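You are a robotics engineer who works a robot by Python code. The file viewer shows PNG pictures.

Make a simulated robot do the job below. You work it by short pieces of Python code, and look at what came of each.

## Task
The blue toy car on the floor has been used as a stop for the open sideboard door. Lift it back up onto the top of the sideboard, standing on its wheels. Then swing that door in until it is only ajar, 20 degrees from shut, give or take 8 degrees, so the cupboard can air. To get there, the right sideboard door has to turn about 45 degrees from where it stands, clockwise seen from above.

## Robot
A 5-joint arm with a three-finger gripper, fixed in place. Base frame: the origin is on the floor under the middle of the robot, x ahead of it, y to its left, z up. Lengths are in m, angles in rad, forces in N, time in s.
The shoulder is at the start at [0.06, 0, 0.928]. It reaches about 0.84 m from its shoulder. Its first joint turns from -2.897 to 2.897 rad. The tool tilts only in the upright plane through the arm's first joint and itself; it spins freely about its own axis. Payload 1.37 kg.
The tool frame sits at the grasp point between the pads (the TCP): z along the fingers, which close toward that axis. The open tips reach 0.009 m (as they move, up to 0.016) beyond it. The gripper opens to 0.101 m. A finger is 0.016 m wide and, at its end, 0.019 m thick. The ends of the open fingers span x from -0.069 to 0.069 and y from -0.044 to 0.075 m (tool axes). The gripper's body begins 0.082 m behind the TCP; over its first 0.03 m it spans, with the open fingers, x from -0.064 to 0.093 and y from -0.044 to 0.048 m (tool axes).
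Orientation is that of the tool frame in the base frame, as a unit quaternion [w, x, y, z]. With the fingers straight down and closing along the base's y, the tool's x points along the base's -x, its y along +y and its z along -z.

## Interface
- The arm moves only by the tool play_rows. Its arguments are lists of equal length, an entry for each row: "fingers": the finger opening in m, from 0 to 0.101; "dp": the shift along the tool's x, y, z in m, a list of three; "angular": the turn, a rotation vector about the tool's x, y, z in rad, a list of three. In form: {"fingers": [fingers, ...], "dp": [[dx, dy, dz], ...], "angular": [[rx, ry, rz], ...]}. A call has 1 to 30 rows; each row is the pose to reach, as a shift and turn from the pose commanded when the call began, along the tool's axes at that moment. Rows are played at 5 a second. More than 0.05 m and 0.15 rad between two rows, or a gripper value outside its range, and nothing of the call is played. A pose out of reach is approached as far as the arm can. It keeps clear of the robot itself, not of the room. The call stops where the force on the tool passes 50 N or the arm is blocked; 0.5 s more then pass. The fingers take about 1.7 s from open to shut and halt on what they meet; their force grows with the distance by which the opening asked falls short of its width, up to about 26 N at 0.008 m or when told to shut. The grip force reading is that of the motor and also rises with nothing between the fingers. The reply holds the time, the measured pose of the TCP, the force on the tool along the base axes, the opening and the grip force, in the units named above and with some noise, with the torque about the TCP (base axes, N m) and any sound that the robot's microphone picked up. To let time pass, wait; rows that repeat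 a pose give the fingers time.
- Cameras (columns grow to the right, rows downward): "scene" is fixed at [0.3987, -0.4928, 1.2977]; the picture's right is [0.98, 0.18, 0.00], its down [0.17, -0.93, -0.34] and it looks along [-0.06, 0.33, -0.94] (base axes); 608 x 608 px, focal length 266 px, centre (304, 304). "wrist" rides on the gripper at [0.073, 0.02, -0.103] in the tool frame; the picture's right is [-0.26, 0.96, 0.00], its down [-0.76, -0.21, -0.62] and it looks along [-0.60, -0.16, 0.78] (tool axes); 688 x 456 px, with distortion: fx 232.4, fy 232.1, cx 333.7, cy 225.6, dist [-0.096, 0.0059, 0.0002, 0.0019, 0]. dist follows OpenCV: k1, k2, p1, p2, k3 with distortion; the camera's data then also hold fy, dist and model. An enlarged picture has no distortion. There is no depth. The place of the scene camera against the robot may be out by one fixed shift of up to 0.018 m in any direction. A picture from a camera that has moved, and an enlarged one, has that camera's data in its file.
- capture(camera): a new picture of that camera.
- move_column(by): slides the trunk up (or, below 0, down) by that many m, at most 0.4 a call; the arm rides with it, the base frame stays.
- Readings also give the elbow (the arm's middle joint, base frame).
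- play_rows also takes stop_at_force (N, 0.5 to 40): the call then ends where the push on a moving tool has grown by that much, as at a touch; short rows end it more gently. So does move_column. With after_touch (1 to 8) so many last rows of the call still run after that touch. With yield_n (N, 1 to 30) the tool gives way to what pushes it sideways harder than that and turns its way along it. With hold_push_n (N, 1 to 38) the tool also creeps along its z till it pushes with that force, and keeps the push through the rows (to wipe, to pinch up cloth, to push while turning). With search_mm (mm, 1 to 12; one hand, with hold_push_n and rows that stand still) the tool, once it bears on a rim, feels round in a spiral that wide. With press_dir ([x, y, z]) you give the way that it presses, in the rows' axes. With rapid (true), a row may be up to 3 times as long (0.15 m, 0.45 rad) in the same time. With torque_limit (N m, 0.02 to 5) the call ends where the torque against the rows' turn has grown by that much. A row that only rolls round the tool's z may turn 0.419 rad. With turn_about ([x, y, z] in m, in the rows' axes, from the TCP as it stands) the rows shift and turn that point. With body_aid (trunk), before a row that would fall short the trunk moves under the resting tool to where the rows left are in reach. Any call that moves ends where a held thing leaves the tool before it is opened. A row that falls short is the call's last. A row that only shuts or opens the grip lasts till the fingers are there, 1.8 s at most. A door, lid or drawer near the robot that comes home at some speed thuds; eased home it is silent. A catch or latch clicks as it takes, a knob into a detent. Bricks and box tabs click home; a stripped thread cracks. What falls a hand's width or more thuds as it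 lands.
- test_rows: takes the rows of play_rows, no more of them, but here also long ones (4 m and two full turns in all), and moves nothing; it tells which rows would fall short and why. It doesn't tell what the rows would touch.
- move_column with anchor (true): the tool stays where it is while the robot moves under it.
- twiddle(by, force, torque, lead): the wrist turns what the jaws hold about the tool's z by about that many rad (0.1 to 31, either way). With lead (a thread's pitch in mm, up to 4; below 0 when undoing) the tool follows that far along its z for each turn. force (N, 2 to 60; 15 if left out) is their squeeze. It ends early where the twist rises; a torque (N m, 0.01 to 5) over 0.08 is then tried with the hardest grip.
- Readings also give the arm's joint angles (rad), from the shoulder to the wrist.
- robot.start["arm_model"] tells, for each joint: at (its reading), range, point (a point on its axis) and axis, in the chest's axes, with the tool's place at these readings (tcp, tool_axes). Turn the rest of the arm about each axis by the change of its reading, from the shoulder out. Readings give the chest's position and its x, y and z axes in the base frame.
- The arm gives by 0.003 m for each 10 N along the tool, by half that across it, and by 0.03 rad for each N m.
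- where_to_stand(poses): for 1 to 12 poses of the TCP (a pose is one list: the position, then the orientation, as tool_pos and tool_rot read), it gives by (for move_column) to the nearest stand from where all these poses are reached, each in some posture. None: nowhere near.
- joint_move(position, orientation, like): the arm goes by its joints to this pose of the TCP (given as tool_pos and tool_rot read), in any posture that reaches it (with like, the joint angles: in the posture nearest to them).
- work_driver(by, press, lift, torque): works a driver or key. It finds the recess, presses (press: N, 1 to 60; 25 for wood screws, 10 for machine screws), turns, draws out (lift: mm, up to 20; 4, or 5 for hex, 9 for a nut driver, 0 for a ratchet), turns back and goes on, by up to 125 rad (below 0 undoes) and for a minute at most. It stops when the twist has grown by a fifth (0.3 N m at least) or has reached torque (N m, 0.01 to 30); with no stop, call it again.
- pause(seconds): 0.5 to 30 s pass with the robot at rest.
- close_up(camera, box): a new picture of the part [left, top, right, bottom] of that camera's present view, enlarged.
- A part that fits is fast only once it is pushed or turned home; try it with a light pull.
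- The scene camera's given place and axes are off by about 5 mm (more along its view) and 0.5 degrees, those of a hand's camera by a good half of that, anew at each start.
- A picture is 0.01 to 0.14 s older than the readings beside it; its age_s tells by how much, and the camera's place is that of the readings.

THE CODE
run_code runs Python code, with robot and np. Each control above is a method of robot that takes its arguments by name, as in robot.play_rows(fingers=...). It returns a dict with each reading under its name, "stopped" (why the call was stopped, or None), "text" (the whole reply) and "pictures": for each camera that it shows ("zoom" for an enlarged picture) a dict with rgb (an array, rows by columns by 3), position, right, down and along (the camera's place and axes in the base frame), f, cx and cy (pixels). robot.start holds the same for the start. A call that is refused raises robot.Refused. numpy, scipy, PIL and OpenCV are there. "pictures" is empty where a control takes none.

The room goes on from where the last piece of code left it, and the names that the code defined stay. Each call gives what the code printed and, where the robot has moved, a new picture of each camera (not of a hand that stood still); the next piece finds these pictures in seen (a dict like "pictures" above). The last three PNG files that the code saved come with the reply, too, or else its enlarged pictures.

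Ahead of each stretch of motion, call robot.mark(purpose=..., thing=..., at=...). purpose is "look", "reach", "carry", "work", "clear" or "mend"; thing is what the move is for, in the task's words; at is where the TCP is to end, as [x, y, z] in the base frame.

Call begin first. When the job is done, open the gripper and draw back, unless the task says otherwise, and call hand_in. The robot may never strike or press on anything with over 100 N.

Request:
begin()

```text
The code runs in /workdir/runs/start0.
clock: 0.0
tool_pos: [0.2853, -0.3834, 1.0127]
tool_rot: [0.0, 0.0, 1.0, 0.0]
wrist_force: [0.0, -0.1, -0.5]
moment: [0.01, -0.01, 0.01]
finger_gap: 0.0982
finger_force: 0.1
joint angles: [1.037, 0.459, 0.0, 1.126, 0.0, 1.557, -1.037]
elbow: [0.1544, -0.1553, 1.2185]
trunk travel left (down, up): [-0.327, 0.263]
chest position: [-0.001, 0.0005, 0.9272]
chest axes: [[1.0, 0.0, 0.0005], [0.0, 1.0, 0.0003], [-0.0005, -0.0003, 1.0]]
at 0 s; pictures: scene, wrist
```

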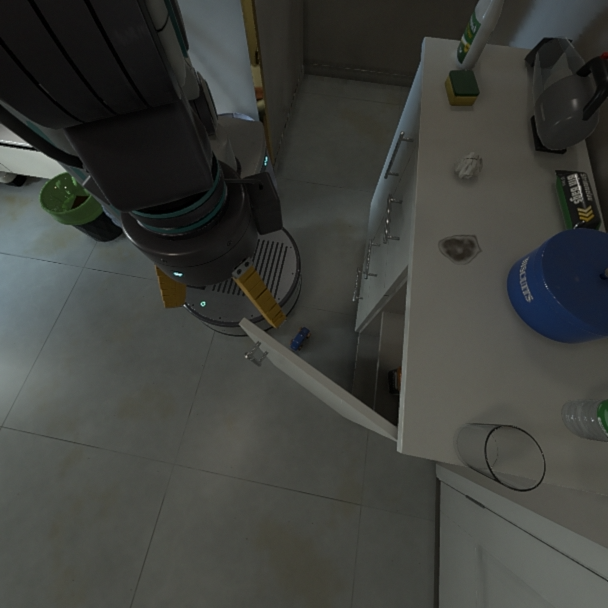

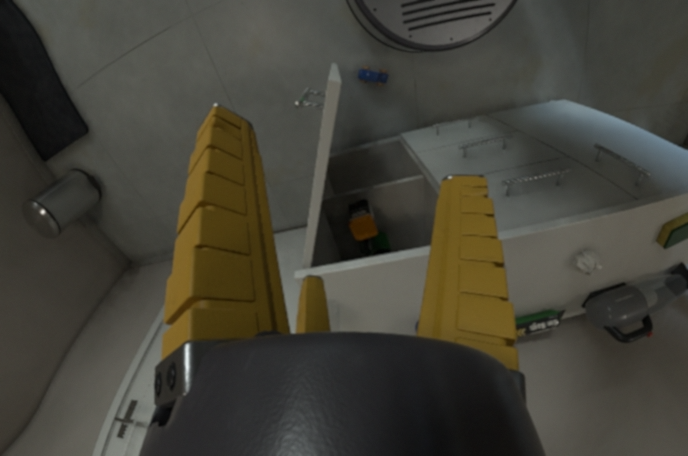

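```python
import json
s=robot.start
for k,v in s.items():
    if k!='pictures': print(k, v)
for c,p in s['pictures'].items():
    print(c,{k:v for k,v in p.items() if k!='rgb'})
z=robot.close_up(camera='scene',box=[230,280,430,480])
print({k:v for k,v in z['pictures']['zoom'].items() if k!='rgb'})
z2=robot.close_up(camera='scene',box=[250,290,350,390])
z3=robot.close_up(camera='wrist',box=[280,30,420,140])
```

```text
stopped None
text clock: 0.0
tool_pos: [0.2853, -0.3834, 1.0127]
tool_rot: [0.0, 0.0, 1.0, 0.0]
wrist_force: [0.0, -0.1, -0.5]
moment: [0.01, -0.01, 0.01]
finger_gap: 0.0982
finger_force: 0.1
joint angles: [1.037, 0.459, 0.0, 1.126, 0.0, 1.557, -1.037]
elbow: [0.1544, -0.1553, 1.2185]
trunk travel left (down, up): [-0.327, 0.263]
chest position: [-0.001, 0.0005, 0.9272]
chest axes: [[1.0, 0.0, 0.0005], [0.0, 1.0, 0.0003], [-0.0005, -0.0003, 1.0]]
clock 0.0
tool_pos [0.2853, -0.3834, 1.0127]
tool_rot [0.0, 0.0, 1.0, 0.0]
wrist_force [0.0, -0.1, -0.5]
moment [0.01, -0.01, 0.01]
finger_gap 0.0982
finger_force 0.1
joint angles [1.037, 0.459, 0.0, 1.126, 0.0, 1.557, -1.037]
elbow [0.1544, -0.1553, 1.2185]
trunk travel left (down, up) [-0.327, 0.263]
chest position [-0.001, 0.0005, 0.9272]
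chest axes [[1.0, 0.0, 0.0005], [0.0, 1.0, 0.0003], [-0.0005, -0.0003, 1.0]]
arm_model {'at': [1.03742, 0.45955, 0.0, 1.12521, 0.0, 1.55683, -1.03742], 'range': [[-2.86234, 2.86234], [-1.46608, 2.05949], [0.0, 0.0], [0.03491, 2.56563], [0.0, 0.0], [-2.00713, 2.00713], [-3.00197, 3.00197]], 'point': [[0.0604, 0.0002, -0.1563], [0.0605, 0.0003, 0.0], [0.0834, -0.0384, 0.0909], [0.1527, -0.1557, 0.2872], [0.1958, -0.2286, 0.3211], [0.2868, -0.3827, 0.3186], [0.2868, -0.3828, 0.2486]], 'axis': [[-0.0005, -0.0003, -1.0], [0.8611, 0.5084, -0.0006], [0.0, 0.0, 0.0], [0.8611, 0.5084, -0.0006], [0.0, 0.0, 0.0], [0.8611, 0.5084, -0.0006], [-0.0005, -0.0003, -1.0]], 'slides': [False, False, False, False, False, False, False], 'tcp': [0.2867, -0.3828, 0.0837], 'tool_axes': [[-1.0, 0.0001, 0.0005], [0.0001, 1.0, -0.0003], [-0.0005, -0.0003, -1.0]]}
scene {'position': array([ 0.3987, -0.4928,  1.2977]), 'right': array([0.9835, 0.1809, 0.    ]), 'down': array([ 0.1703, -0.926 , -0.3369]), 'along': array([-0.0609,  0.3314, -0.9415]), 'f': 266.1, 'cx': 304.0, 'cy': 304.0, 'age_s': 0.025}
wrist {'position': array([ 0.2132, -0.3633,  1.1156]), 'right': array([ 2.619e-01,  9.652e-01, -6.000e-04]), 'down': array([ 0.7559, -0.2047,  0.6218]), 'along': array([ 0.6   , -0.1632, -0.7832]), 'f': 232.4, 'cx': 333.7, 'cy': 225.6, 'fy': 232.1, 'dist': array([-0.096 ,  0.0059,  0.0002,  0.0019,  0.    ]), 'model': 'radial', 'age_s': 0.048}
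{'position': array([ 0.3987, -0.4928,  1.2977]), 'right': array([0.9835, 0.1809, 0.    ]), 'down': array([ 0.1703, -0.926 , -0.3369]), 'along': array([-0.0609,  0.3314, -0.9415]), 'f': 808.9, 'cx': 225.0, 'cy': 73.0, 'age_s': 0.025}
at 0 s; pictures: 002_zoom.png, 003_zoom.png, 004_zoom.png
```

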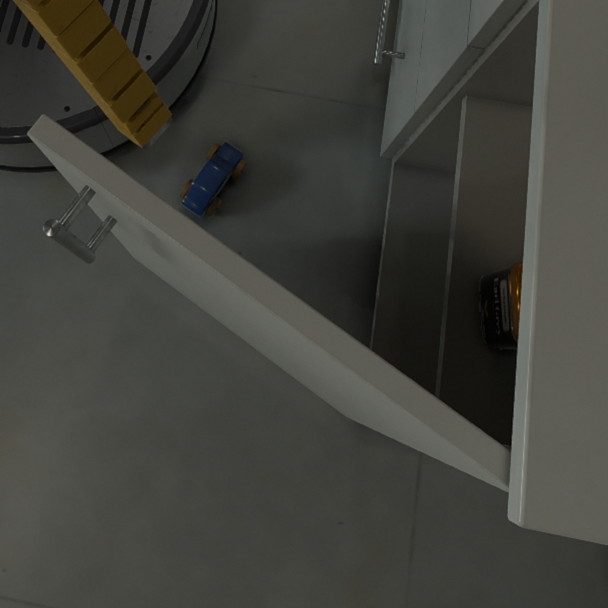

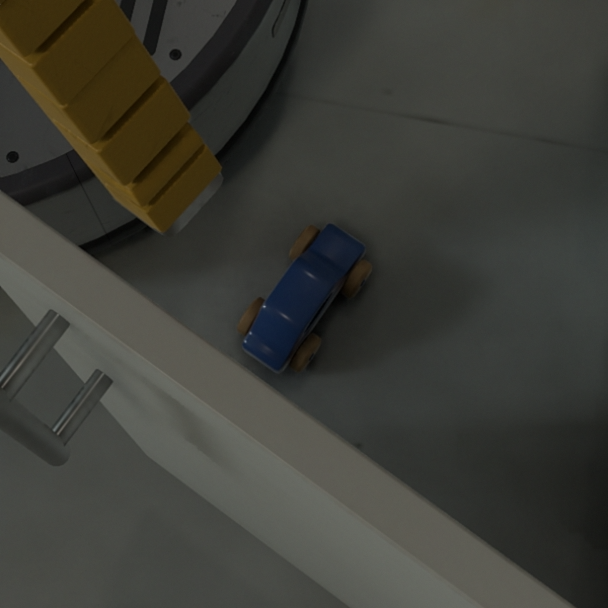

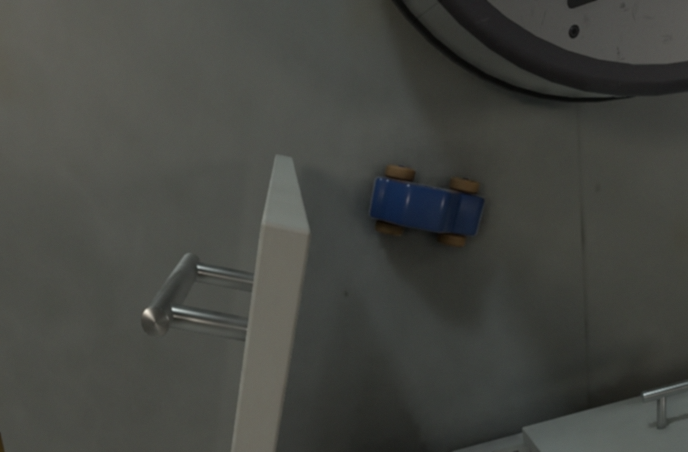

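```python
import cv2
from PIL import Image
from scipy.spatial.transform import Rotation as R
Z1=z['pictures']['zoom'];Z2=z2['pictures']['zoom'];Z3=z3['pictures']['zoom']
S0=s['pictures']['scene'];W0=s['pictures']['wrist']
def ray(p,u,v):
    if 'dist' in p and p.get('dist') is not None:
        K=np.array([[p['f'],0,p['cx']],[0,p.get('fy',p['f']),p['cy']],[0,0,1.]])
        x,y=cv2.undistortPointsIter(np.array([[[u,v]]],float),K,np.array(p['dist']),None,None,(3,100,1e-9))[0,0]
    else:
        x=(u-p['cx'])/p['f'];y=(v-p['cy'])/p.get('fy',p['f'])
    d=np.array(p['along'])+x*np.array(p['right'])+y*np.array(p['down'])
    return np.array(p['position']),d/np.linalg.norm(d)
def onz(p,u,v,z):
    o,d=ray(p,u,v);return o+d*(z-o[2])/d[2]
def tri(*obs):
    A=np.zeros((3,3));b=np.zeros(3);rs=[ray(*o) for o in obs]
    for o,d in rs:
        M=np.eye(3)-np.outer(d,d);A+=M;b+=M@o
    X=np.linalg.solve(A,b)
    return X,[float(np.linalg.norm(np.cross(X-o,d))) for o,d in rs]
def proj(p,X):
    X=np.array(X)-p['position'];zz=X@p['along'];x=X@p['right']/zz;y=X@p['down']/zz
    if p.get('dist') is not None:
        k1,k2,p1,p2,k3=p['dist'];r=x*x+y*y;c=1+k1*r+k2*r*r+k3*r**3
        x,y=x*c+2*p1*x*y+p2*(r+2*x*x),y*c+p1*(r+2*y*y)+2*p2*x*y
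    return np.array([p['cx']+p['f']*x,p['cy']+p.get('fy',p['f'])*y])
def zoom(cam,box,name=None,g=0.6):
    p=robot.close_up(camera=cam,box=box)['pictures']['zoom']
    if name: Image.fromarray((255*(p['rgb']/255.)**g).astype('uint8')).save(name)
    return p
np.set_printoptions(precision=4,suppress=True)
Z4=zoom('wrist',[250,100,520,300],'a.png')
Z5=zoom('scene',[330,10,608,288],'b.png')
Z6=zoom('scene',[330,240,608,518],'c.png')
print('car',tri((Z2,303,295),(Z3,427,208)))
print('door top outer',tri((Z1,27,133),(Z3,261,226)))
print('door top inner',tri((Z1,44,115),(Z3,310,233)))
print('door bottom outer',tri((Z1,133,257),(Z3,275,155)))
```

```text
car (array([ 0.3318, -0.2375,  0.0877]), [0.0007834591175849018, 0.0007834591175849512])
door top outer (array([ 0.2429, -0.3772,  0.7801]), [0.0017387497820371715, 0.001738749782037189])
door top inner (array([ 0.2496, -0.3616,  0.775 ]), [0.001396757101548938, 0.0013967571015488182])
door bottom outer (array([ 0.2454, -0.3788,  0.1351]), [0.0004464824495622667, 0.0004464824495622016])
at 0 s; pictures: a.png, b.png, c.png
```

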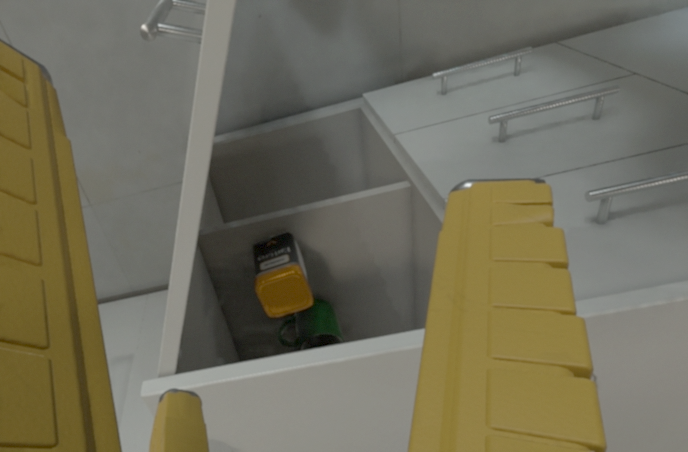

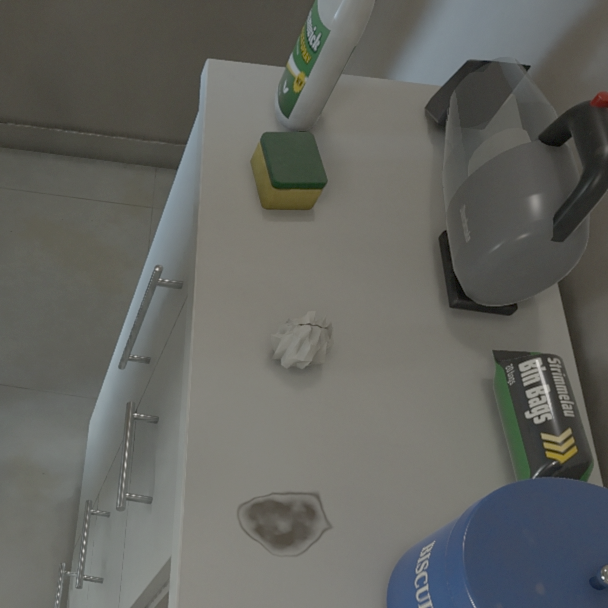

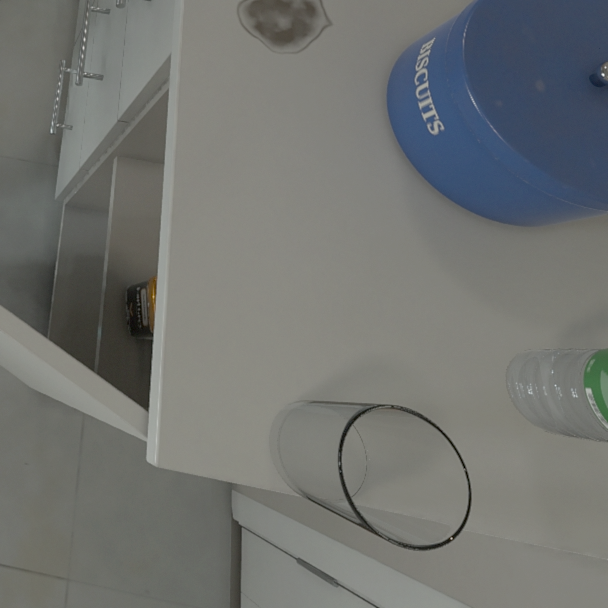

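```python
for n,a,b in [('dot1',(Z2,360,445),(Z3,346,293)),('dot2',(Z2,387,92),(Z3,597,187)),('crack',(Z2,432,120),(Z3,582,240)),('screw',(Z2,175,54),(Z3,574,31))]:
    print(n,tri(a,b),onz(*a,0),onz(*b,0))
print('top corner',tri((Z6,157,465),(Z4,141,395)))
print('far top corner scene', onz(Z5,209,59,0.8))
print('drawer low corner',tri((Z1,380,154),(Z4,363,95)))
print('handle lower end',tri((Z1,378,62),(Z4,433,75)))
print('handle2 end',tri((Z5,78,587),(Z4,490,120)))
print('handle3 end',tri((Z5,121,509),(Z4,588,196)))
print('door handle top',tri((Z1,50,229),(Z3,152,322)))
print('paper',tri((Z5,302,340),(W0,587,261)))
for zz in (0.0,0.02,0.04):
    print(zz,onz(Z2,303,295,zz),onz(Z3,427,208,zz))
Z7=zoom('wrist',[400,60,688,251],'a.png')
Z8=zoom('scene',[130,160,370,400],'b.png')
Z9=zoom('wrist',[320,0,540,146],'c.png')
```

```text
dot1 (array([ 0.3935, -0.3348,  0.0448]), [0.0010879081150430882, 0.001087908115043106]) [ 0.3939 -0.3282  0.    ] [ 0.4005 -0.3346  0.    ]
dot2 (array([ 0.3656, -0.0531,  0.0503]), [0.0021339872123320672, 0.002133987212332153]) [ 0.365  -0.0331  0.    ] [ 0.3719 -0.0406  0.    ]
crack (array([ 0.4057, -0.0784,  0.0763]), [0.001404234688600841, 0.0014042346886008173]) [ 0.4067 -0.051   0.    ] [ 0.4193 -0.0589  0.    ]
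screw (array([ 0.2274, -0.1349,  0.2844]), [0.002010485448101885, 0.0020104854481019646]) [ 0.1803 -0.0319  0.    ] [ 0.2312 -0.0593  0.    ]
top corner (array([ 0.5728, -0.5467,  0.7987]), [0.001387232953639588, 0.0013872329536396295])
far top corner scene [0.5782 0.6153 0.8   ]
drawer low corner (array([ 0.5716, -0.1665,  0.1269]), [0.0019349904519140812, 0.001934990451914051])
handle lower end (array([ 0.5404, -0.0567,  0.2083]), [0.0035302657409322733, 0.0035302657409322365])
handle2 end (array([ 0.5409, -0.0569,  0.4375]), [0.0015335605923743952, 0.0015335605923744177])
handle3 end (array([ 0.5471, -0.0497,  0.6578]), [0.001054535947637041, 0.0010545359476369144])
door handle top (array([ 0.2657, -0.4313,  0.7448]), [0.0011816368865837168, 0.0011816368865838552])
paper (array([0.6863, 0.0885, 0.8154]), [0.0007494504928850767, 0.0007494504928851561])
0.0 [ 0.3273 -0.2183  0.    ] [ 0.3415 -0.2276  0.    ]
0.02 [ 0.3284 -0.2225  0.02  ] [ 0.3392 -0.23    0.02  ]
0.04 [ 0.3295 -0.2267  0.04  ] [ 0.3369 -0.2324  0.04  ]
at 0 s; pictures: a.png, b.png, c.png
```

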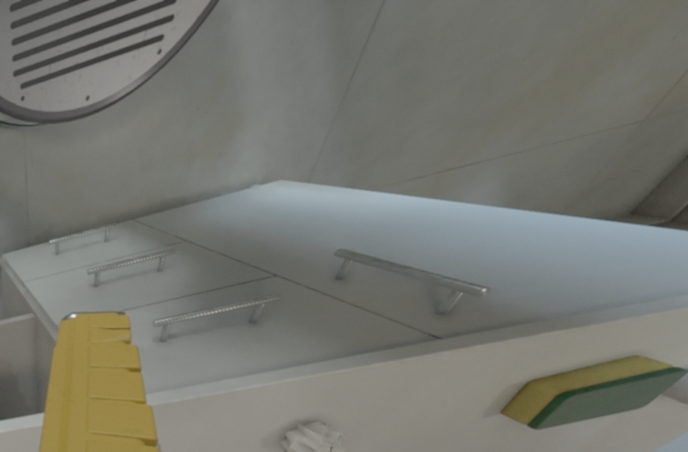

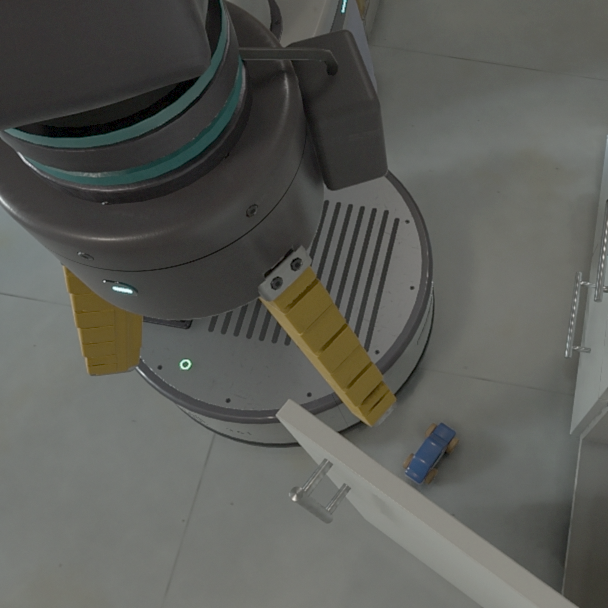

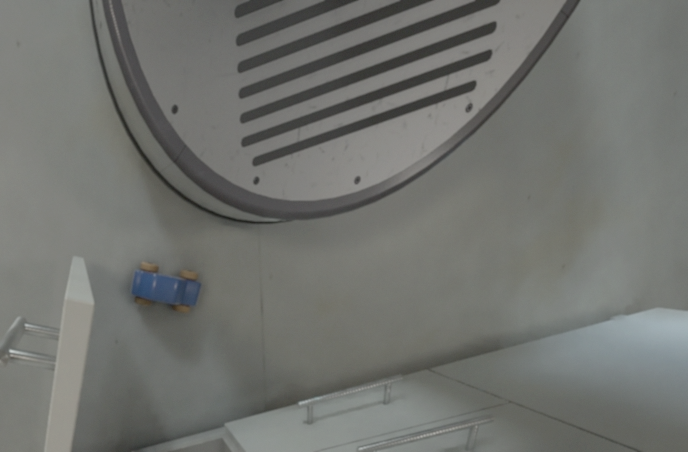

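```python
for n,p,uv in [('stain L',Z5,(238,515)),('stain R',Z5,(332,527)),('stain top',Z5,(290,492)),('stain bot',Z5,(290,557)),('paper L',Z5,(272,345)),('paper bot',Z5,(297,369)),('edge1',Z5,(196,300)),('edge2',Z5,(184,520)),('edge3',Z6,(168,250)),('tin L',Z6,(388,95)),('tin b',Z6,(500,222)),('glass',Z6,(322,452)),('sponge',Z5,(288,209))]:
    print(n,onz(p,*uv,0.8))
Za=zoom('wrist',[343,56,403,96],'a.png')
Zb=zoom('scene',[280,318,322,360],'b.png')
Zc=zoom('scene',[0,0,320,320],'c.png',0.5)
def quat(M):
    q=R.from_matrix(M).as_quat();return [q[3],q[0],q[1],q[2]]
def rot(q): return R.from_quat([q[1],q[2],q[3],q[0]]).as_matrix()
R0=rot([0,0,1,0])
def down(yaw): return R.from_euler('z',yaw).as_matrix()@R0
for P in ([0.335,-0.231,0.02],[0.64,-0.02,0.82],[0.65,-0.02,0.82],[0.655,-0.02,0.82],[0.62,-0.22,0.82]):
    print(P,robot.where_to_stand(poses=[P+quat(down(1.13))])['text'])
```

```text
stain L [ 0.6283 -0.1332  0.8   ]
stain R [ 0.7189 -0.1303  0.8   ]
stain top [ 0.6791 -0.0968  0.8   ]
stain bot [ 0.6779 -0.1713  0.8   ]
paper L [0.6626 0.0948 0.8   ]
paper bot [0.6893 0.065  0.8   ]
edge1 [0.577  0.1476 0.8   ]
edge2 [ 0.5761 -0.1485  0.8   ]
edge3 [ 0.5727 -0.3808  0.8   ]
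tin L [ 0.7672 -0.1985  0.8   ]
tin b [ 0.8538 -0.3046  0.8   ]
glass [ 0.6962 -0.5138  0.8   ]
sponge [0.6835 0.3215 0.8   ]
[0.335, -0.231, 0.02] by: -0.3
[0.64, -0.02, 0.82] by: None
[0.65, -0.02, 0.82] by: None
[0.655, -0.02, 0.82] by: None
[0.62, -0.22, 0.82] by: None
at 0 s; pictures: scene, wrist, a.png, b.png, c.png
```

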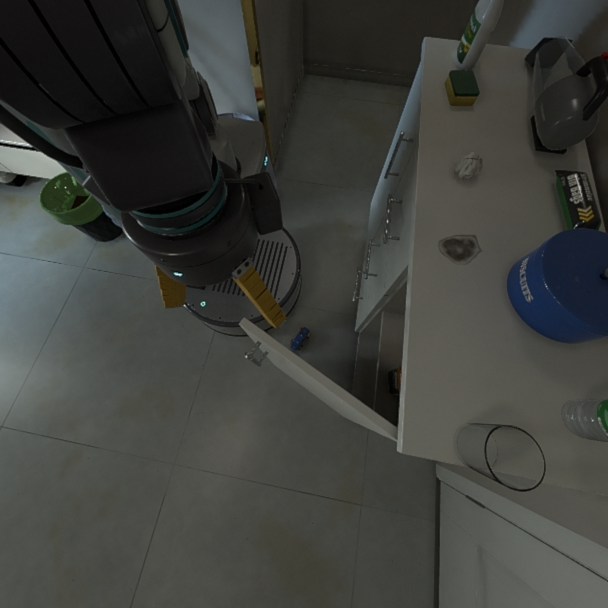

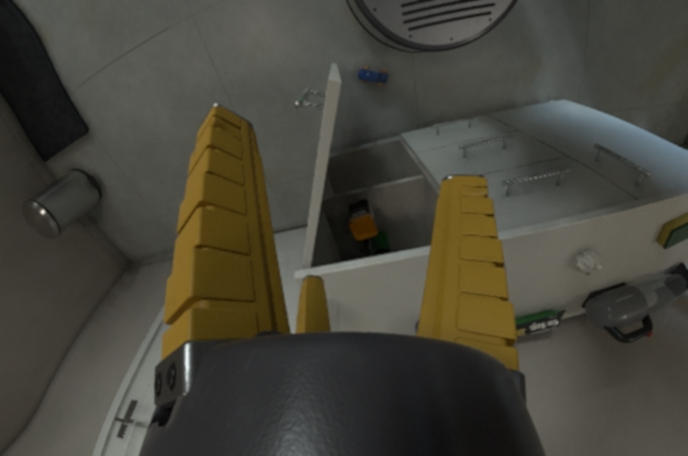

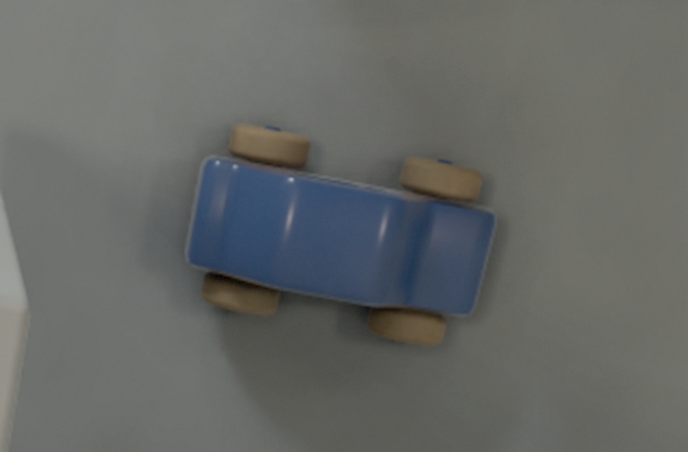

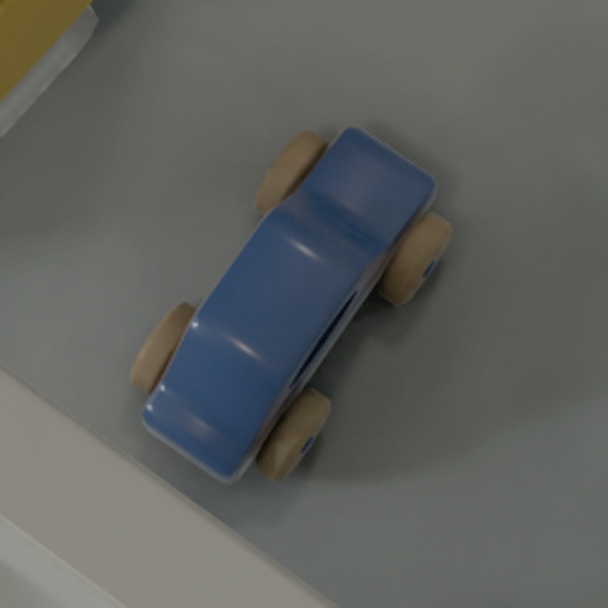

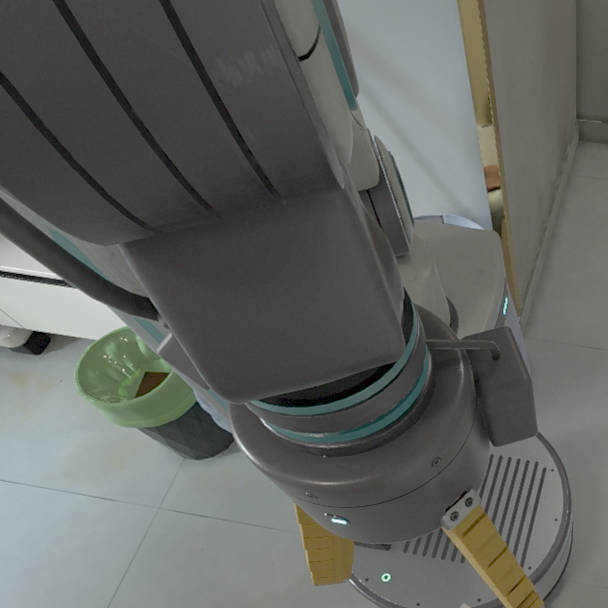

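```python
am=s['arm_model']
def fk(q,chest=np.array([0,0,0.9272])):
    T=np.eye(4);pts=[]
    for i in range(7):
        ax=np.array(am['axis'][i]);p=np.array(am['point'][i])
        pts.append(T[:3,:3]@p+T[:3,3]+chest)
        if np.linalg.norm(ax)<.5: continue
        Rm=R.from_rotvec(ax/np.linalg.norm(ax)*(q[i]-am['at'][i])).as_matrix()
        A=np.eye(4);A[:3,:3]=Rm;A[:3,3]=p-Rm@p;T=T@A
    return T[:3,:3]@np.array(am['tcp'])+T[:3,3]+chest,T[:3,:3]@np.array(am['tool_axes']).T,pts
print(fk(np.zeros(7)))
SH=np.array([0.0595,0.0007])
def pose(P,tilt,spin):
    # tilt: outward lean; spin: yaw of tool x relative to (minus) radial direction
    az=np.arctan2(P[1]-SH[1],P[0]-SH[0])
    return R.from_euler('z',az).as_matrix()@R.from_euler('y',-tilt).as_matrix()@down(spin)
cmdP=np.array(s['tool_pos']);cmdR=R0.copy()
def rel(Ps,Rs):
    return [list(map(float,cmdR.T@(np.array(P)-cmdP))) for P in Ps],[list(map(float,R.from_matrix(cmdR.T@M).as_rotvec())) for M in Rs]
def test(Ps,Rs,f=0.098):
    dp,an=rel(Ps,Rs);return robot.test_rows(fingers=[f]*len(dp),dp=dp,angular=an)['text']
for P in ([0.60,-0.02,0.83],[0.62,-0.02,0.83],[0.64,-0.02,0.83],[0.64,-0.25,0.83]):
    for t in (0,5,10,15,20):
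        M=pose(P,np.radians(t),1.83)
        print(P,t,robot.where_to_stand(poses=[P+quat(M)])['text'],'|',test([P],[M]))
for n,p,pts in [('w',Za,[(205,155),(497,210),(474,317),(186,264)]),('s',Zb,[(141,420),(350,125),(440,185),(230,484)])]:
    print(n,[onz(p,*uv,0.03) for uv in pts])
print([onz(Za,*uv,0.015) for uv in [(272,127),(445,160),(405,344),(240,313)]])
print([onz(Za,*uv,0.015) for uv in [(231,137),(310,148),(402,172),(482,183)]])
```

```text
(array([0.0607, 0.0006, 1.7631]), array([[ 1.    , -0.    ,  0.0005],
       [ 0.    ,  1.    ,  0.0003],
       [-0.0005, -0.0003,  1.    ]]), [array([0.0604, 0.0002, 0.7709]), array([0.0604, 0.0003, 0.9272]), array([0.0605, 0.0003, 1.0286]), array([0.0956, 0.0003, 1.265 ]), array([0.0606, 0.0004, 1.3492]), array([0.0607, 0.0004, 1.5282]), array([0.0606, 0.0005, 1.5982])])
[0.6, -0.02, 0.83] 0 by: 0.1 | every row is in reach
[0.6, -0.02, 0.83] 5 by: 0.1 | every row is in reach
[0.6, -0.02, 0.83] 10 by: 0.1 | every row is in reach
[0.6, -0.02, 0.83] 15 by: 0.1 | every row is in reach
[0.6, -0.02, 0.83] 20 by: 0.0 | every row is in reach
[0.62, -0.02, 0.83] 0 by: 0.1 | every row is in reach
[0.62, -0.02, 0.83] 5 by: 0.1 | every row is in reach
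[0.62, -0.02, 0.83] 10 by: 0.1 | every row is in reach
[0.62, -0.02, 0.83] 15 by: 0.1 | every row is in reach
[0.62, -0.02, 0.83] 20 by: 0.1 | every row is in reach
[0.64, -0.02, 0.83] 0 by: None | every row is in reach
[0.64, -0.02, 0.83] 5 by: 0.1 | every row is in reach
[0.64, -0.02, 0.83] 10 by: 0.1 | every row is in reach
[0.64, -0.02, 0.83] 15 by: 0.1 | every row is in reach
[0.64, -0.02, 0.83] 20 by: 0.1 | every row is in reach
[0.64, -0.25, 0.83] 0 by: None | would fall short: row 1 (row 1: the arm is stretched; short by 0.083 m and 0.279 rad; no clear posture reaches the last pose from here; with body_aid the robot looks for a place from which the rows are in reach)
[0.64, -0.25, 0.83] 5 by: None | would fall short: row 1 (row 1: the arm is stretched; short by 0.045 m and 0.157 rad; no clear posture reaches the last pose from here; with body_aid the robot looks for a place from which the rows are in reach)
[0.64, -0.25, 0.83] 10 by: None | every row is in reach
[0.64, -0.25, 0.83] 15 by: 0.1 | every row is in reach
[0.64, -0.25, 0.83] 20 by: 0.1 | every row is in reach
w [array([ 0.2952, -0.28  ,  0.03  ]), array([ 0.3445, -0.1682,  0.03  ]), array([ 0.3793, -0.1817,  0.03  ]), array([ 0.3294, -0.2947,  0.03  ])]
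s [array([ 0.2891, -0.2739,  0.03  ]), array([ 0.3389, -0.1625,  0.03  ]), array([ 0.3726, -0.1776,  0.03  ]), array([ 0.3221, -0.2893,  0.03  ])]
[array([ 0.2943, -0.2507,  0.015 ]), array([ 0.3237, -0.1841,  0.015 ]), array([ 0.3837, -0.2088,  0.015 ]), array([ 0.3541, -0.275 ,  0.015 ])]
[array([ 0.2932, -0.2674,  0.015 ]), array([ 0.3052, -0.2369,  0.015 ]), array([ 0.3231, -0.2017,  0.015 ]), array([ 0.3355, -0.1704,  0.015 ])]
at 0 s; pictures: scene, wrist
```

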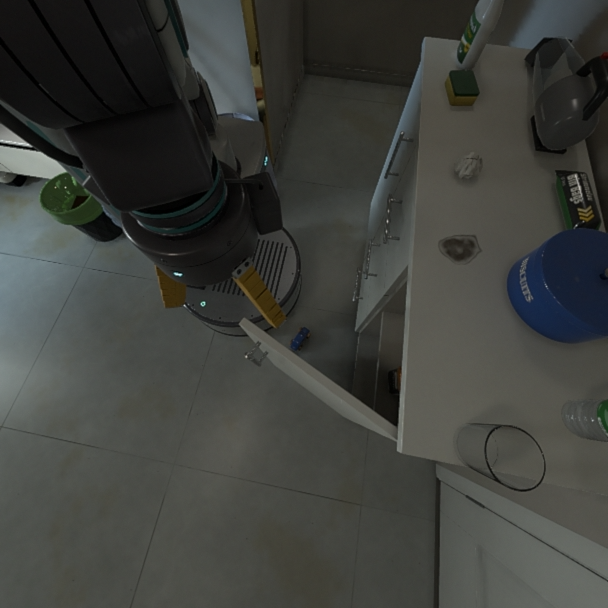

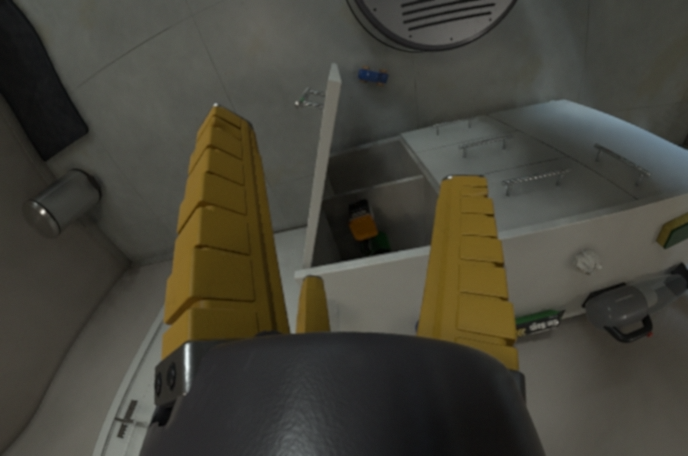

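```python
from math import comb
def bez(C,n=400):
    C=np.array(C,float);t=np.linspace(0,1,n)[:,None];k=len(C)-1
    return sum(comb(k,i)*t**i*(1-t)**(k-i)*C[i] for i in range(k+1))
def ease(n,a=0.3):
    t=np.linspace(0,1,1001);v=np.minimum(1,np.minimum(t/a,(1-t)/a));v=np.sin(v*np.pi/2)+0.02
    c=np.cumsum(v);c=(c-c[0])/(c[-1]-c[0]);return np.interp(np.arange(1,n+1)/n,t,c)
def along(curve,u):
    L=np.r_[0,np.cumsum(np.linalg.norm(np.diff(curve,axis=0),axis=1))]
    return np.stack([np.interp(u*L[-1],L,curve[:,i]) for i in range(3)],1)
last=s
def play(Ps,Rs,fs,**kw):
    global cmdP,cmdR,last
    dp,an=rel(Ps,Rs)
    if np.isscalar(fs): fs=[fs]*len(dp)
    r=robot.play_rows(fingers=[float(f) for f in fs],dp=dp,angular=an,**kw);last=r
    if r['stopped'] is None: cmdP=np.array(Ps[-1],float);cmdR=np.array(Rs[-1])
    else: cmdP=np.array(r['tool_pos']);cmdR=rot(r['tool_rot'])
    print(r['text']);return r
yawG=np.radians(-113.8)
A=np.array([0.322,-0.222,0.46])
u=ease(24)
Ps=along(bez([cmdP,[0.315,-0.24,1.013],[0.325,-0.21,1.0],[0.322,-0.222,0.85],A]),u)
Rs=[down(yawG*x) for x in u]
nD=np.array([0.42,0.907]);print(np.c_[Ps,(Ps[:,:2]-[0.25,-0.362])@nD])
t=test(Ps,Rs);print(t)
if t.startswith('every row'):
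    robot.mark(purpose='reach',thing='blue toy car',at=[0.322,-0.222,0.02])
    r1=play(Ps,Rs,0.101)
```

```text
[[ 0.2862 -0.3789  1.0127 -0.0001]
 [ 0.2887 -0.3673  1.0127  0.0115]
 [ 0.2925 -0.3489  1.0123  0.0297]
 [ 0.2977 -0.3248  1.0109  0.0538]
 [ 0.304  -0.2963  1.0065  0.0823]
 [ 0.3107 -0.2667  0.9939  0.112 ]
 [ 0.316  -0.2443  0.968   0.1345]
 [ 0.319  -0.2326  0.9348  0.1464]
 [ 0.3205 -0.2267  0.8999  0.1523]
 [ 0.3213 -0.2236  0.8646  0.1555]
 [ 0.3218 -0.222   0.8293  0.1571]
 [ 0.3221 -0.2212  0.7938  0.158 ]
 [ 0.3222 -0.2209  0.7584  0.1583]
 [ 0.3222 -0.2209  0.723   0.1583]
 [ 0.3222 -0.221   0.6876  0.1582]
 [ 0.3222 -0.2212  0.6521  0.158 ]
 [ 0.3221 -0.2214  0.6167  0.1578]
 [ 0.3221 -0.2216  0.5818  0.1576]
 [ 0.3221 -0.2218  0.5488  0.1574]
 [ 0.322  -0.2219  0.5193  0.1573]
 [ 0.322  -0.222   0.4947  0.1573]
 [ 0.322  -0.222   0.4761  0.1572]
 [ 0.322  -0.222   0.4644  0.1572]
 [ 0.322  -0.222   0.46    0.1572]]
every row is in reach
clock: 5.3
tool_pos: [0.3237, -0.2221, 0.4601]
tool_rot: [-0.002, 0.836, 0.548, -0.001]
wrist_force: [0.4, -0.4, 0.4]
moment: [0.0, 0.02, -0.01]
finger_gap: 0.0982
finger_force: 0.1
joint angles: [0.698, 1.374, 0.0, 1.873, 0.0, -0.099, 1.283]
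elbow: [0.316, -0.2185, 0.9615]
joints allow a turn about the tool's z of: [1.571, -4.189]
trunk travel left (down, up): [-0.327, 0.263]
chest position: [-0.0006, 0.0007, 0.9272]
chest axes: [[1.0, 0.0, 0.0001], [0.0, 1.0, 0.0002], [-0.0001, -0.0002, 1.0]]
at 5 s; pictures: scene, wrist
```

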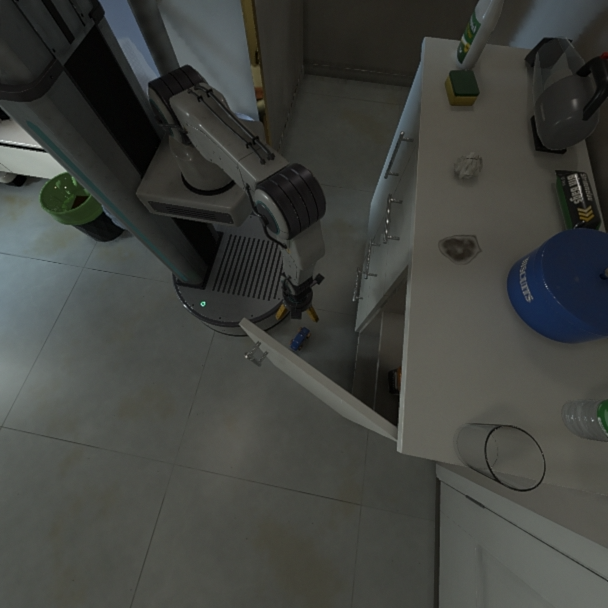

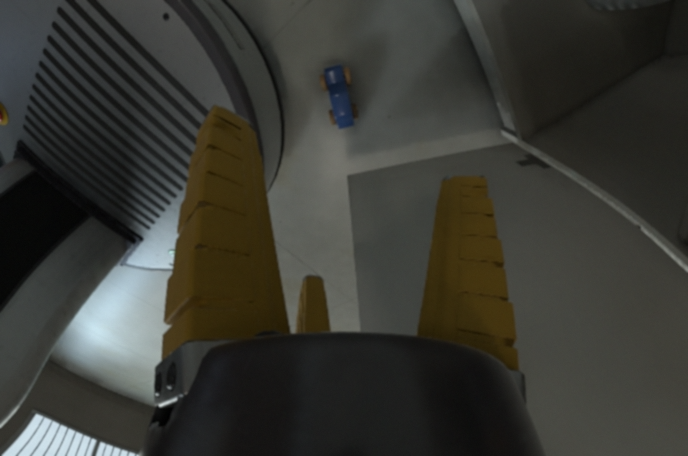

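```python
W1=seen['wrist'];S1=seen['scene']
Zd=zoom('wrist',[280,55,404,137],'a.png')
Ze=zoom('wrist',[330,90,570,250],'b.png')
Zf=zoom('scene',[245,255,355,365],'c.png')
```

```text
at 5 s; pictures: a.png, b.png, c.png
```

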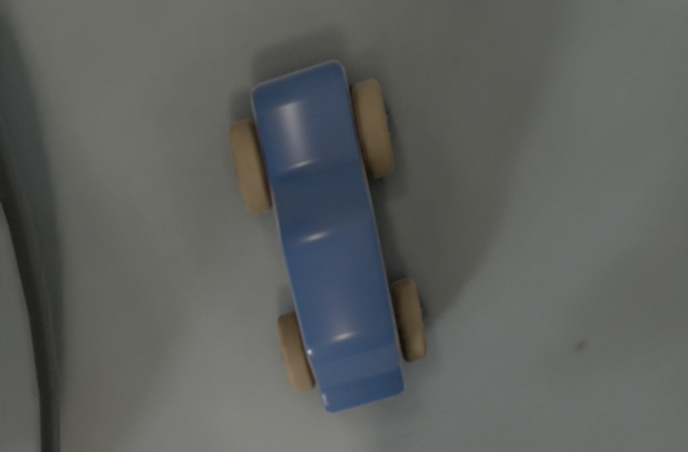

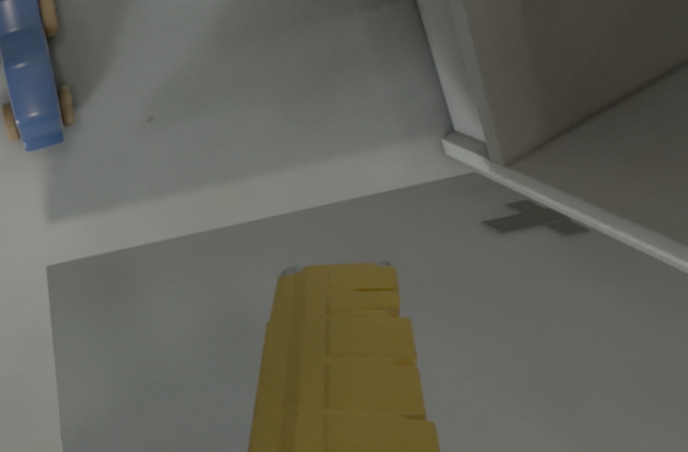

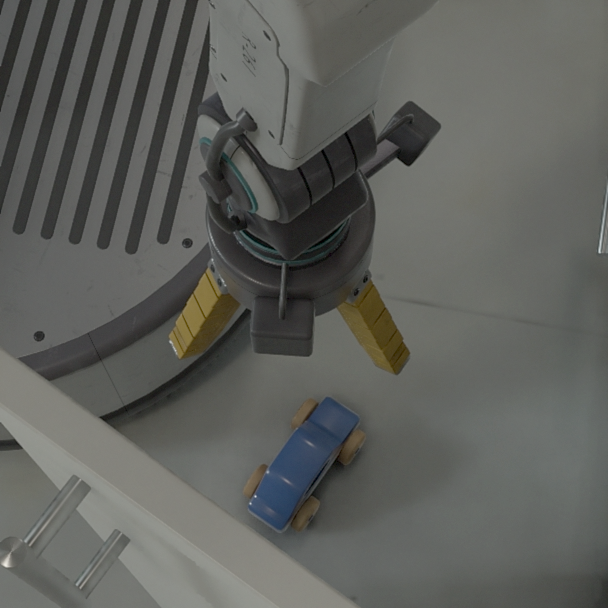

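```python
print([onz(Zd,*uv,0.03) for uv in [(250,88),(343,58),(405,392),(325,413)]])
print('dot',onz(Zd,581,346,0))
print('door low inner corner',onz(Ze,47,265,0.1),tri((Ze,47,265),(Z3,292,157)))
def column(by,**kw):
    global cmdP,cmdR,last
    z0=last['chest position'][2]
    r=robot.move_column(by=by,**kw);last=r
    if r['stopped'] is None:
        if not kw.get('anchor'): cmdP=cmdP+[0,0,r['chest position'][2]-z0]
    else: cmdP=np.array(r['tool_pos']);cmdR=rot(r['tool_rot'])
    print(r['text']);return r
robot.mark(purpose='reach',thing='blue toy car',at=[0.322,-0.222,0.16])
r2=column(-0.3)
Zg=zoom('wrist',[240,40,480,200],'a.png')
Zh=zoom('scene',[260,290,340,370],'b.png')
```

```text
[array([ 0.3368, -0.1695,  0.03  ]), array([ 0.3703, -0.1846,  0.03  ]), array([ 0.3186, -0.297 ,  0.03  ]), array([ 0.2853, -0.2817,  0.03  ])]
dot [ 0.3903 -0.3391  0.    ]
door low inner corner [ 0.2517 -0.3555  0.1   ] (array([ 0.2507, -0.3622,  0.0877]), [0.002613681810306827, 0.0026136818103068174])
clock: 9.8
tool_pos: [0.3236, -0.222, 0.1611]
tool_rot: [-0.002, 0.839, 0.544, 0.0]
wrist_force: [1.0, 0.4, -0.4]
moment: [-0.03, 0.06, -0.01]
finger_gap: 0.0982
finger_force: 0.2
joint angles: [0.7, 1.377, 0.0, 1.871, 0.0, -0.101, 1.29]
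elbow: [0.319, -0.218, 0.6617]
trunk travel left (down, up): [-0.027, 0.563]
chest position: [-0.0004, 0.0004, 0.6296]
chest axes: [[1.0, 0.0, 0.0001], [0.0, 1.0, 0.0002], [-0.0001, -0.0002, 1.0]]
at 10 s; pictures: scene, wrist, a.png, b.png
```

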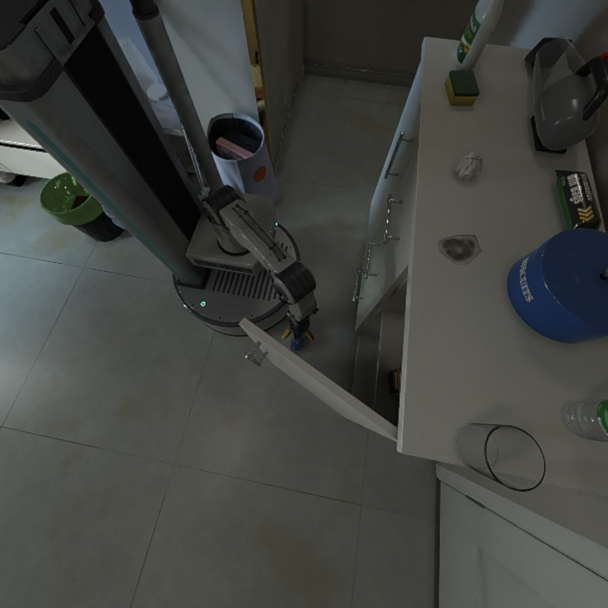

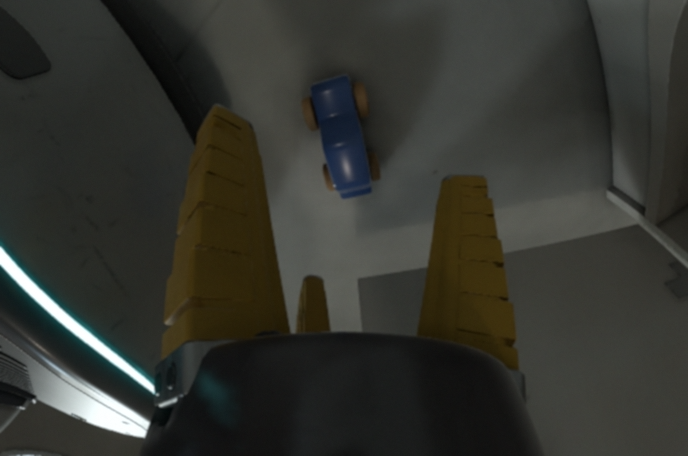

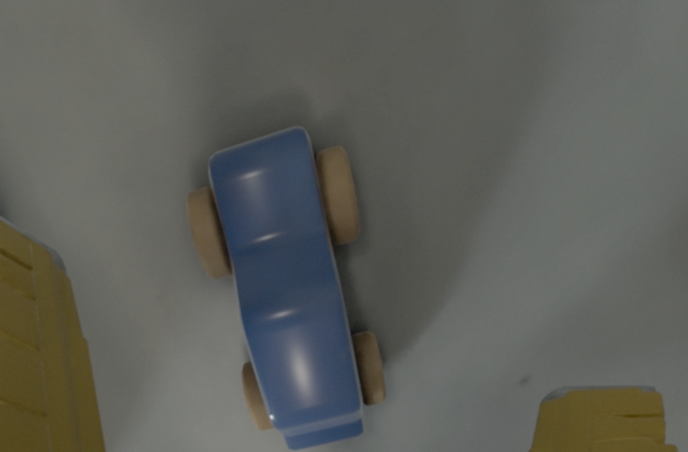

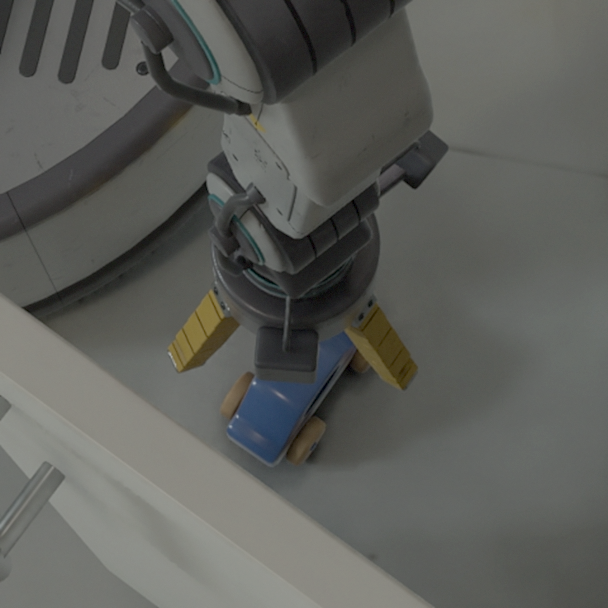

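```python
W2=seen['wrist']
Zi=zoom('wrist',[235,65,445,205],'a.png')
Zj=zoom('wrist',[340,150,688,380],'b.png')
P2=np.array(r2['tool_pos']);M2=rot(r2['tool_rot'])
tl=lambda X:M2.T@(X-P2)
print('dot',onz(Zg,524,380,0),onz(Zd,581,346,0),onz(Z3,346,293,0))
for n,a,b in [('FL',(210,157),(252,89)),('FR',(304,127),(340,61)),('RR',(363,433),(404,391)),('RL',(290,449),(327,412))]:
    X,e=tri((Zg,*a),(Zd,*b));print(n,X,e,tl(onz(Zg,*a,0.03)),onz(Zg,*a,0.03))
for n,a in [('wFL f',(198,189)),('wFL r',(220,277)),('wFR f',(331,147)),('wFR r',(346,244)),('wRL f',(248,364)),('wRL r',(266,430)),('wRR f',(363,332)),('wRR r',(374,404)),('wFL out',(192,236)),('wFR out',(357,193)),('wRL out',(246,398)),('wRR out',(383,366))]:
    print(n,tl(onz(Zg,*a,0.0165)))
for n,a,b in [('roof front',(243,325),(343,300)),('roof rear',(270,420),(361,402)),('hood rear',(229,252),(329,227))]:
    for zz in (0.03,0.04,0.05,0.06):
        A_,B_=tl(onz(Zg,*a,zz)),tl(onz(Zg,*b,zz));print(n,zz,A_,B_,B_[1]-A_[1])
```

```text
dot [ 0.3897 -0.3378  0.    ] [ 0.3903 -0.3391  0.    ] [ 0.4005 -0.3346  0.    ]
FL [ 0.3367 -0.17    0.0229] [0.0002940035258514752, 0.0002940035258515333] [ 0.0533 -0.0082  0.1312] [ 0.3376 -0.1695  0.03  ]
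FR [ 0.3684 -0.1858  0.0023] [0.00034467446489427016, 0.00034467446489433256] [0.0532 0.0255 0.1311] [ 0.3683 -0.1834  0.03  ]
RR [ 0.318  -0.2966  0.0288] [0.0003635302461604808, 0.00036353024616043485] [-0.07    0.0254  0.1309] [ 0.318  -0.2958  0.03  ]
RL [ 0.2857 -0.2821  0.0284] [0.00032886097939230954, 0.000328860979392197] [-0.0696 -0.0097  0.131 ] [ 0.286  -0.2811  0.03  ]
wFL f [ 0.0436 -0.0175  0.1448]
wFL r [ 0.0108 -0.0194  0.1447]
wFR f [0.0436 0.0341 0.1446]
wFR r [0.0097 0.0334 0.1445]
wRL f [-0.0288 -0.019   0.1446]
wRL r [-0.0641 -0.0202  0.1445]
wRR f [-0.0277  0.0341  0.1444]
wRR r [-0.0638  0.0335  0.1443]
wFL out [ 0.0286 -0.0253  0.1447]
wFR out [0.0264 0.0407 0.1445]
wRL out [-0.0449 -0.0248  0.1446]
wRR out [-0.0458  0.0404  0.1444]
roof front 0.03 [-0.0064 -0.0141  0.1311] [-0.0072  0.0276  0.131 ] 0.04178389978612701
roof front 0.04 [-0.003  -0.0127  0.1211] [-0.0038  0.0273  0.121 ] 0.03999978792506268
roof front 0.05 [ 0.0004 -0.0113  0.1111] [-0.0003  0.0269  0.111 ] 0.03821567606399829
roof front 0.06 [ 0.0037 -0.01    0.1011] [0.0031 0.0265 0.101 ] 0.03643156420293398
roof rear 0.03 [-0.052  -0.0149  0.131 ] [-0.0538  0.0271  0.1309] 0.04204088247156008
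roof rear 0.04 [-0.0467 -0.0135  0.121 ] [-0.0484  0.0268  0.1209] 0.04024579782290255
roof rear 0.05 [-0.0414 -0.012   0.1111] [-0.043   0.0264  0.1109] 0.03845071317424499
roof rear 0.06 [-0.036  -0.0106  0.1011] [-0.0376  0.0261  0.1009] 0.03665562852558741
hood rear 0.03 [ 0.022  -0.0112  0.1312] [0.0206 0.0275 0.1311] 0.038698827009849376
hood rear 0.04 [ 0.0242 -0.0099  0.1212] [0.0228 0.0271 0.1211] 0.037046443277575634
hood rear 0.05 [ 0.0263 -0.0086  0.1112] [0.025  0.0268 0.1111] 0.03539405954530199
hood rear 0.06 [ 0.0285 -0.0074  0.1012] [0.0273 0.0264 0.1011] 0.03374167581302834
at 10 s; pictures: a.png, b.png
```

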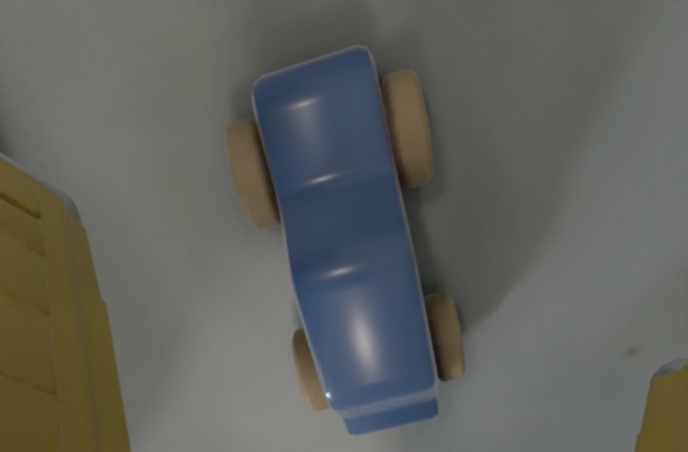

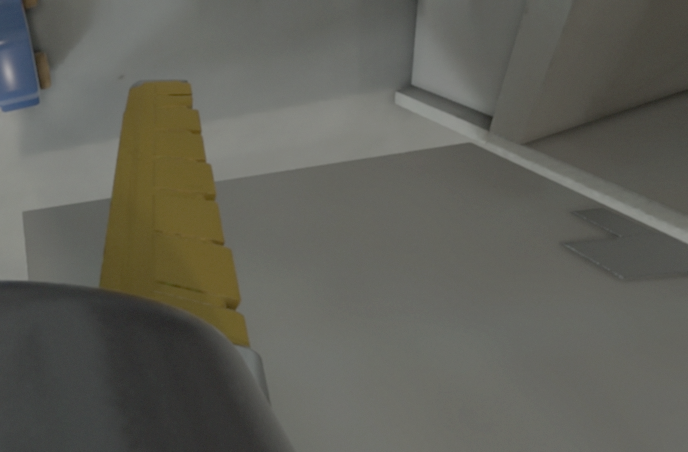

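```python
def ontool(p,u,v,Pt,Mt,axis,val):
    o,d=ray(p,u,v);o=Mt.T@(o-Pt);d=Mt.T@d;return o+d*(val-o[axis])/d[axis]
for uv in [(140,84),(135,130),(128,200),(120,285),(152,86),(148,180),(143,280),(191,84),(213,170),(240,300)]:
    print(uv,ontool(Zj,*uv,P2,M2,0,0.008))
for uv in [(128,92),(115,160),(100,285)]:
    print(uv,ontool(Zj,*uv,P2,M2,0,-0.008))
Zk=zoom('wrist',[340,165,620,350],'a.png',0.5)
Zl=zoom('wrist',[60,90,440,342],'b.png',0.5)
```

```text
(140, 84) [0.008  0.0609 0.0005]
(135, 130) [ 0.008   0.0492 -0.0262]
(128, 200) [ 0.008   0.0375 -0.0532]
(120, 285) [ 0.008   0.0285 -0.074 ]
(152, 86) [ 0.008   0.064  -0.0028]
(148, 180) [ 0.008   0.0445 -0.0478]
(143, 280) [ 0.008   0.0332 -0.0736]
(191, 84) [ 0.008   0.0755 -0.0072]
(213, 170) [ 0.008   0.0603 -0.0482]
(240, 300) [ 0.008   0.0478 -0.0792]
(128, 92) [-0.008   0.0641  0.0214]
(115, 160) [-0.008   0.0441 -0.0219]
(100, 285) [-0.008   0.0261 -0.0662]
at 10 s; pictures: a.png, b.png
```

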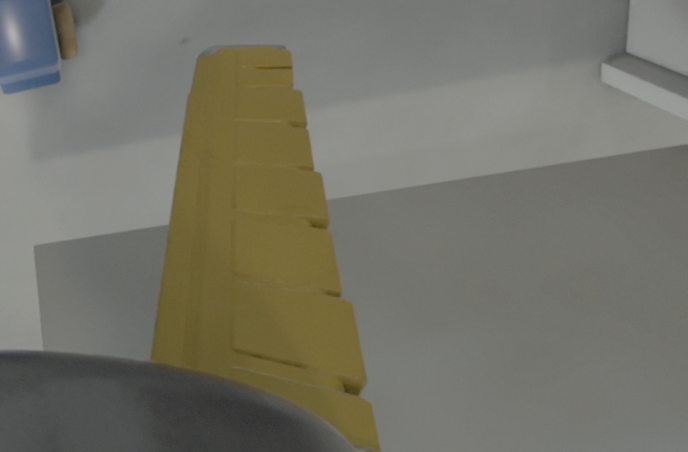

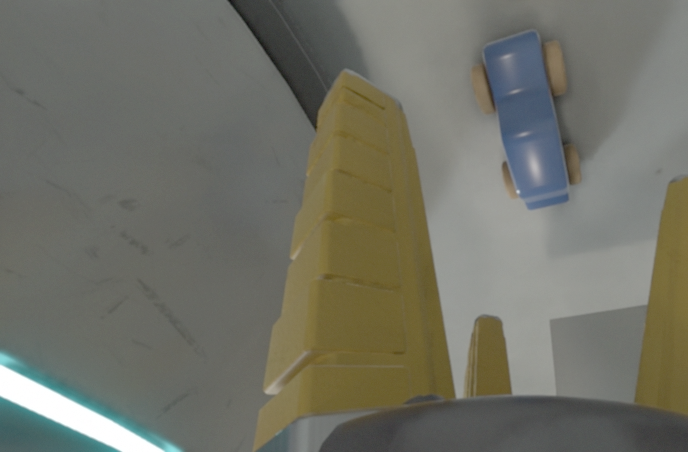

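```python
cmdP=P2.copy()
G=P2+M2@np.array([-0.0095,-0.0095,0]);G[2]=0.025
u=ease(9,0.4)
Ps=along(bez([cmdP,[G[0],G[1],0.12],[G[0],G[1],0.08],G]),u);Rs=[cmdR]*len(u)
t=test(Ps,Rs);print(G,t)
if t.startswith('every row'):
    robot.mark(purpose='reach',thing='blue toy car',at=list(map(float,G)))
    r3=play(Ps,Rs,0.101)
    Zm=zoom('wrist',[130,70,550,348],'a.png',0.5)
    Zn=zoom('scene',[265,300,335,370],'b.png',0.5)
```

```text
[ 0.3111 -0.2268  0.025 ] every row is in reach
clock: 11.8
tool_pos: [0.3123, -0.2243, 0.0229]
tool_rot: [-0.002, 0.839, 0.544, 0.0]
wrist_force: [0.4, 0.6, 0.7]
moment: [-0.03, 0.02, 0.01]
finger_gap: 0.0982
finger_force: 0.1
joint angles: [0.73, 1.787, 0.0, 1.421, 0.0, -0.061, 1.26]
elbow: [0.2978, -0.215, 0.5204]
joints allow a turn about the tool's z of: [1.745, -1.222]
trunk travel left (down, up): [-0.027, 0.563]
chest position: [-0.0004, 0.0004, 0.6295]
chest axes: [[1.0, 0.0, 0.0001], [0.0, 1.0, 0.0002], [-0.0001, -0.0002, 1.0]]
at 12 s; pictures: scene, wrist, a.png, b.png
```

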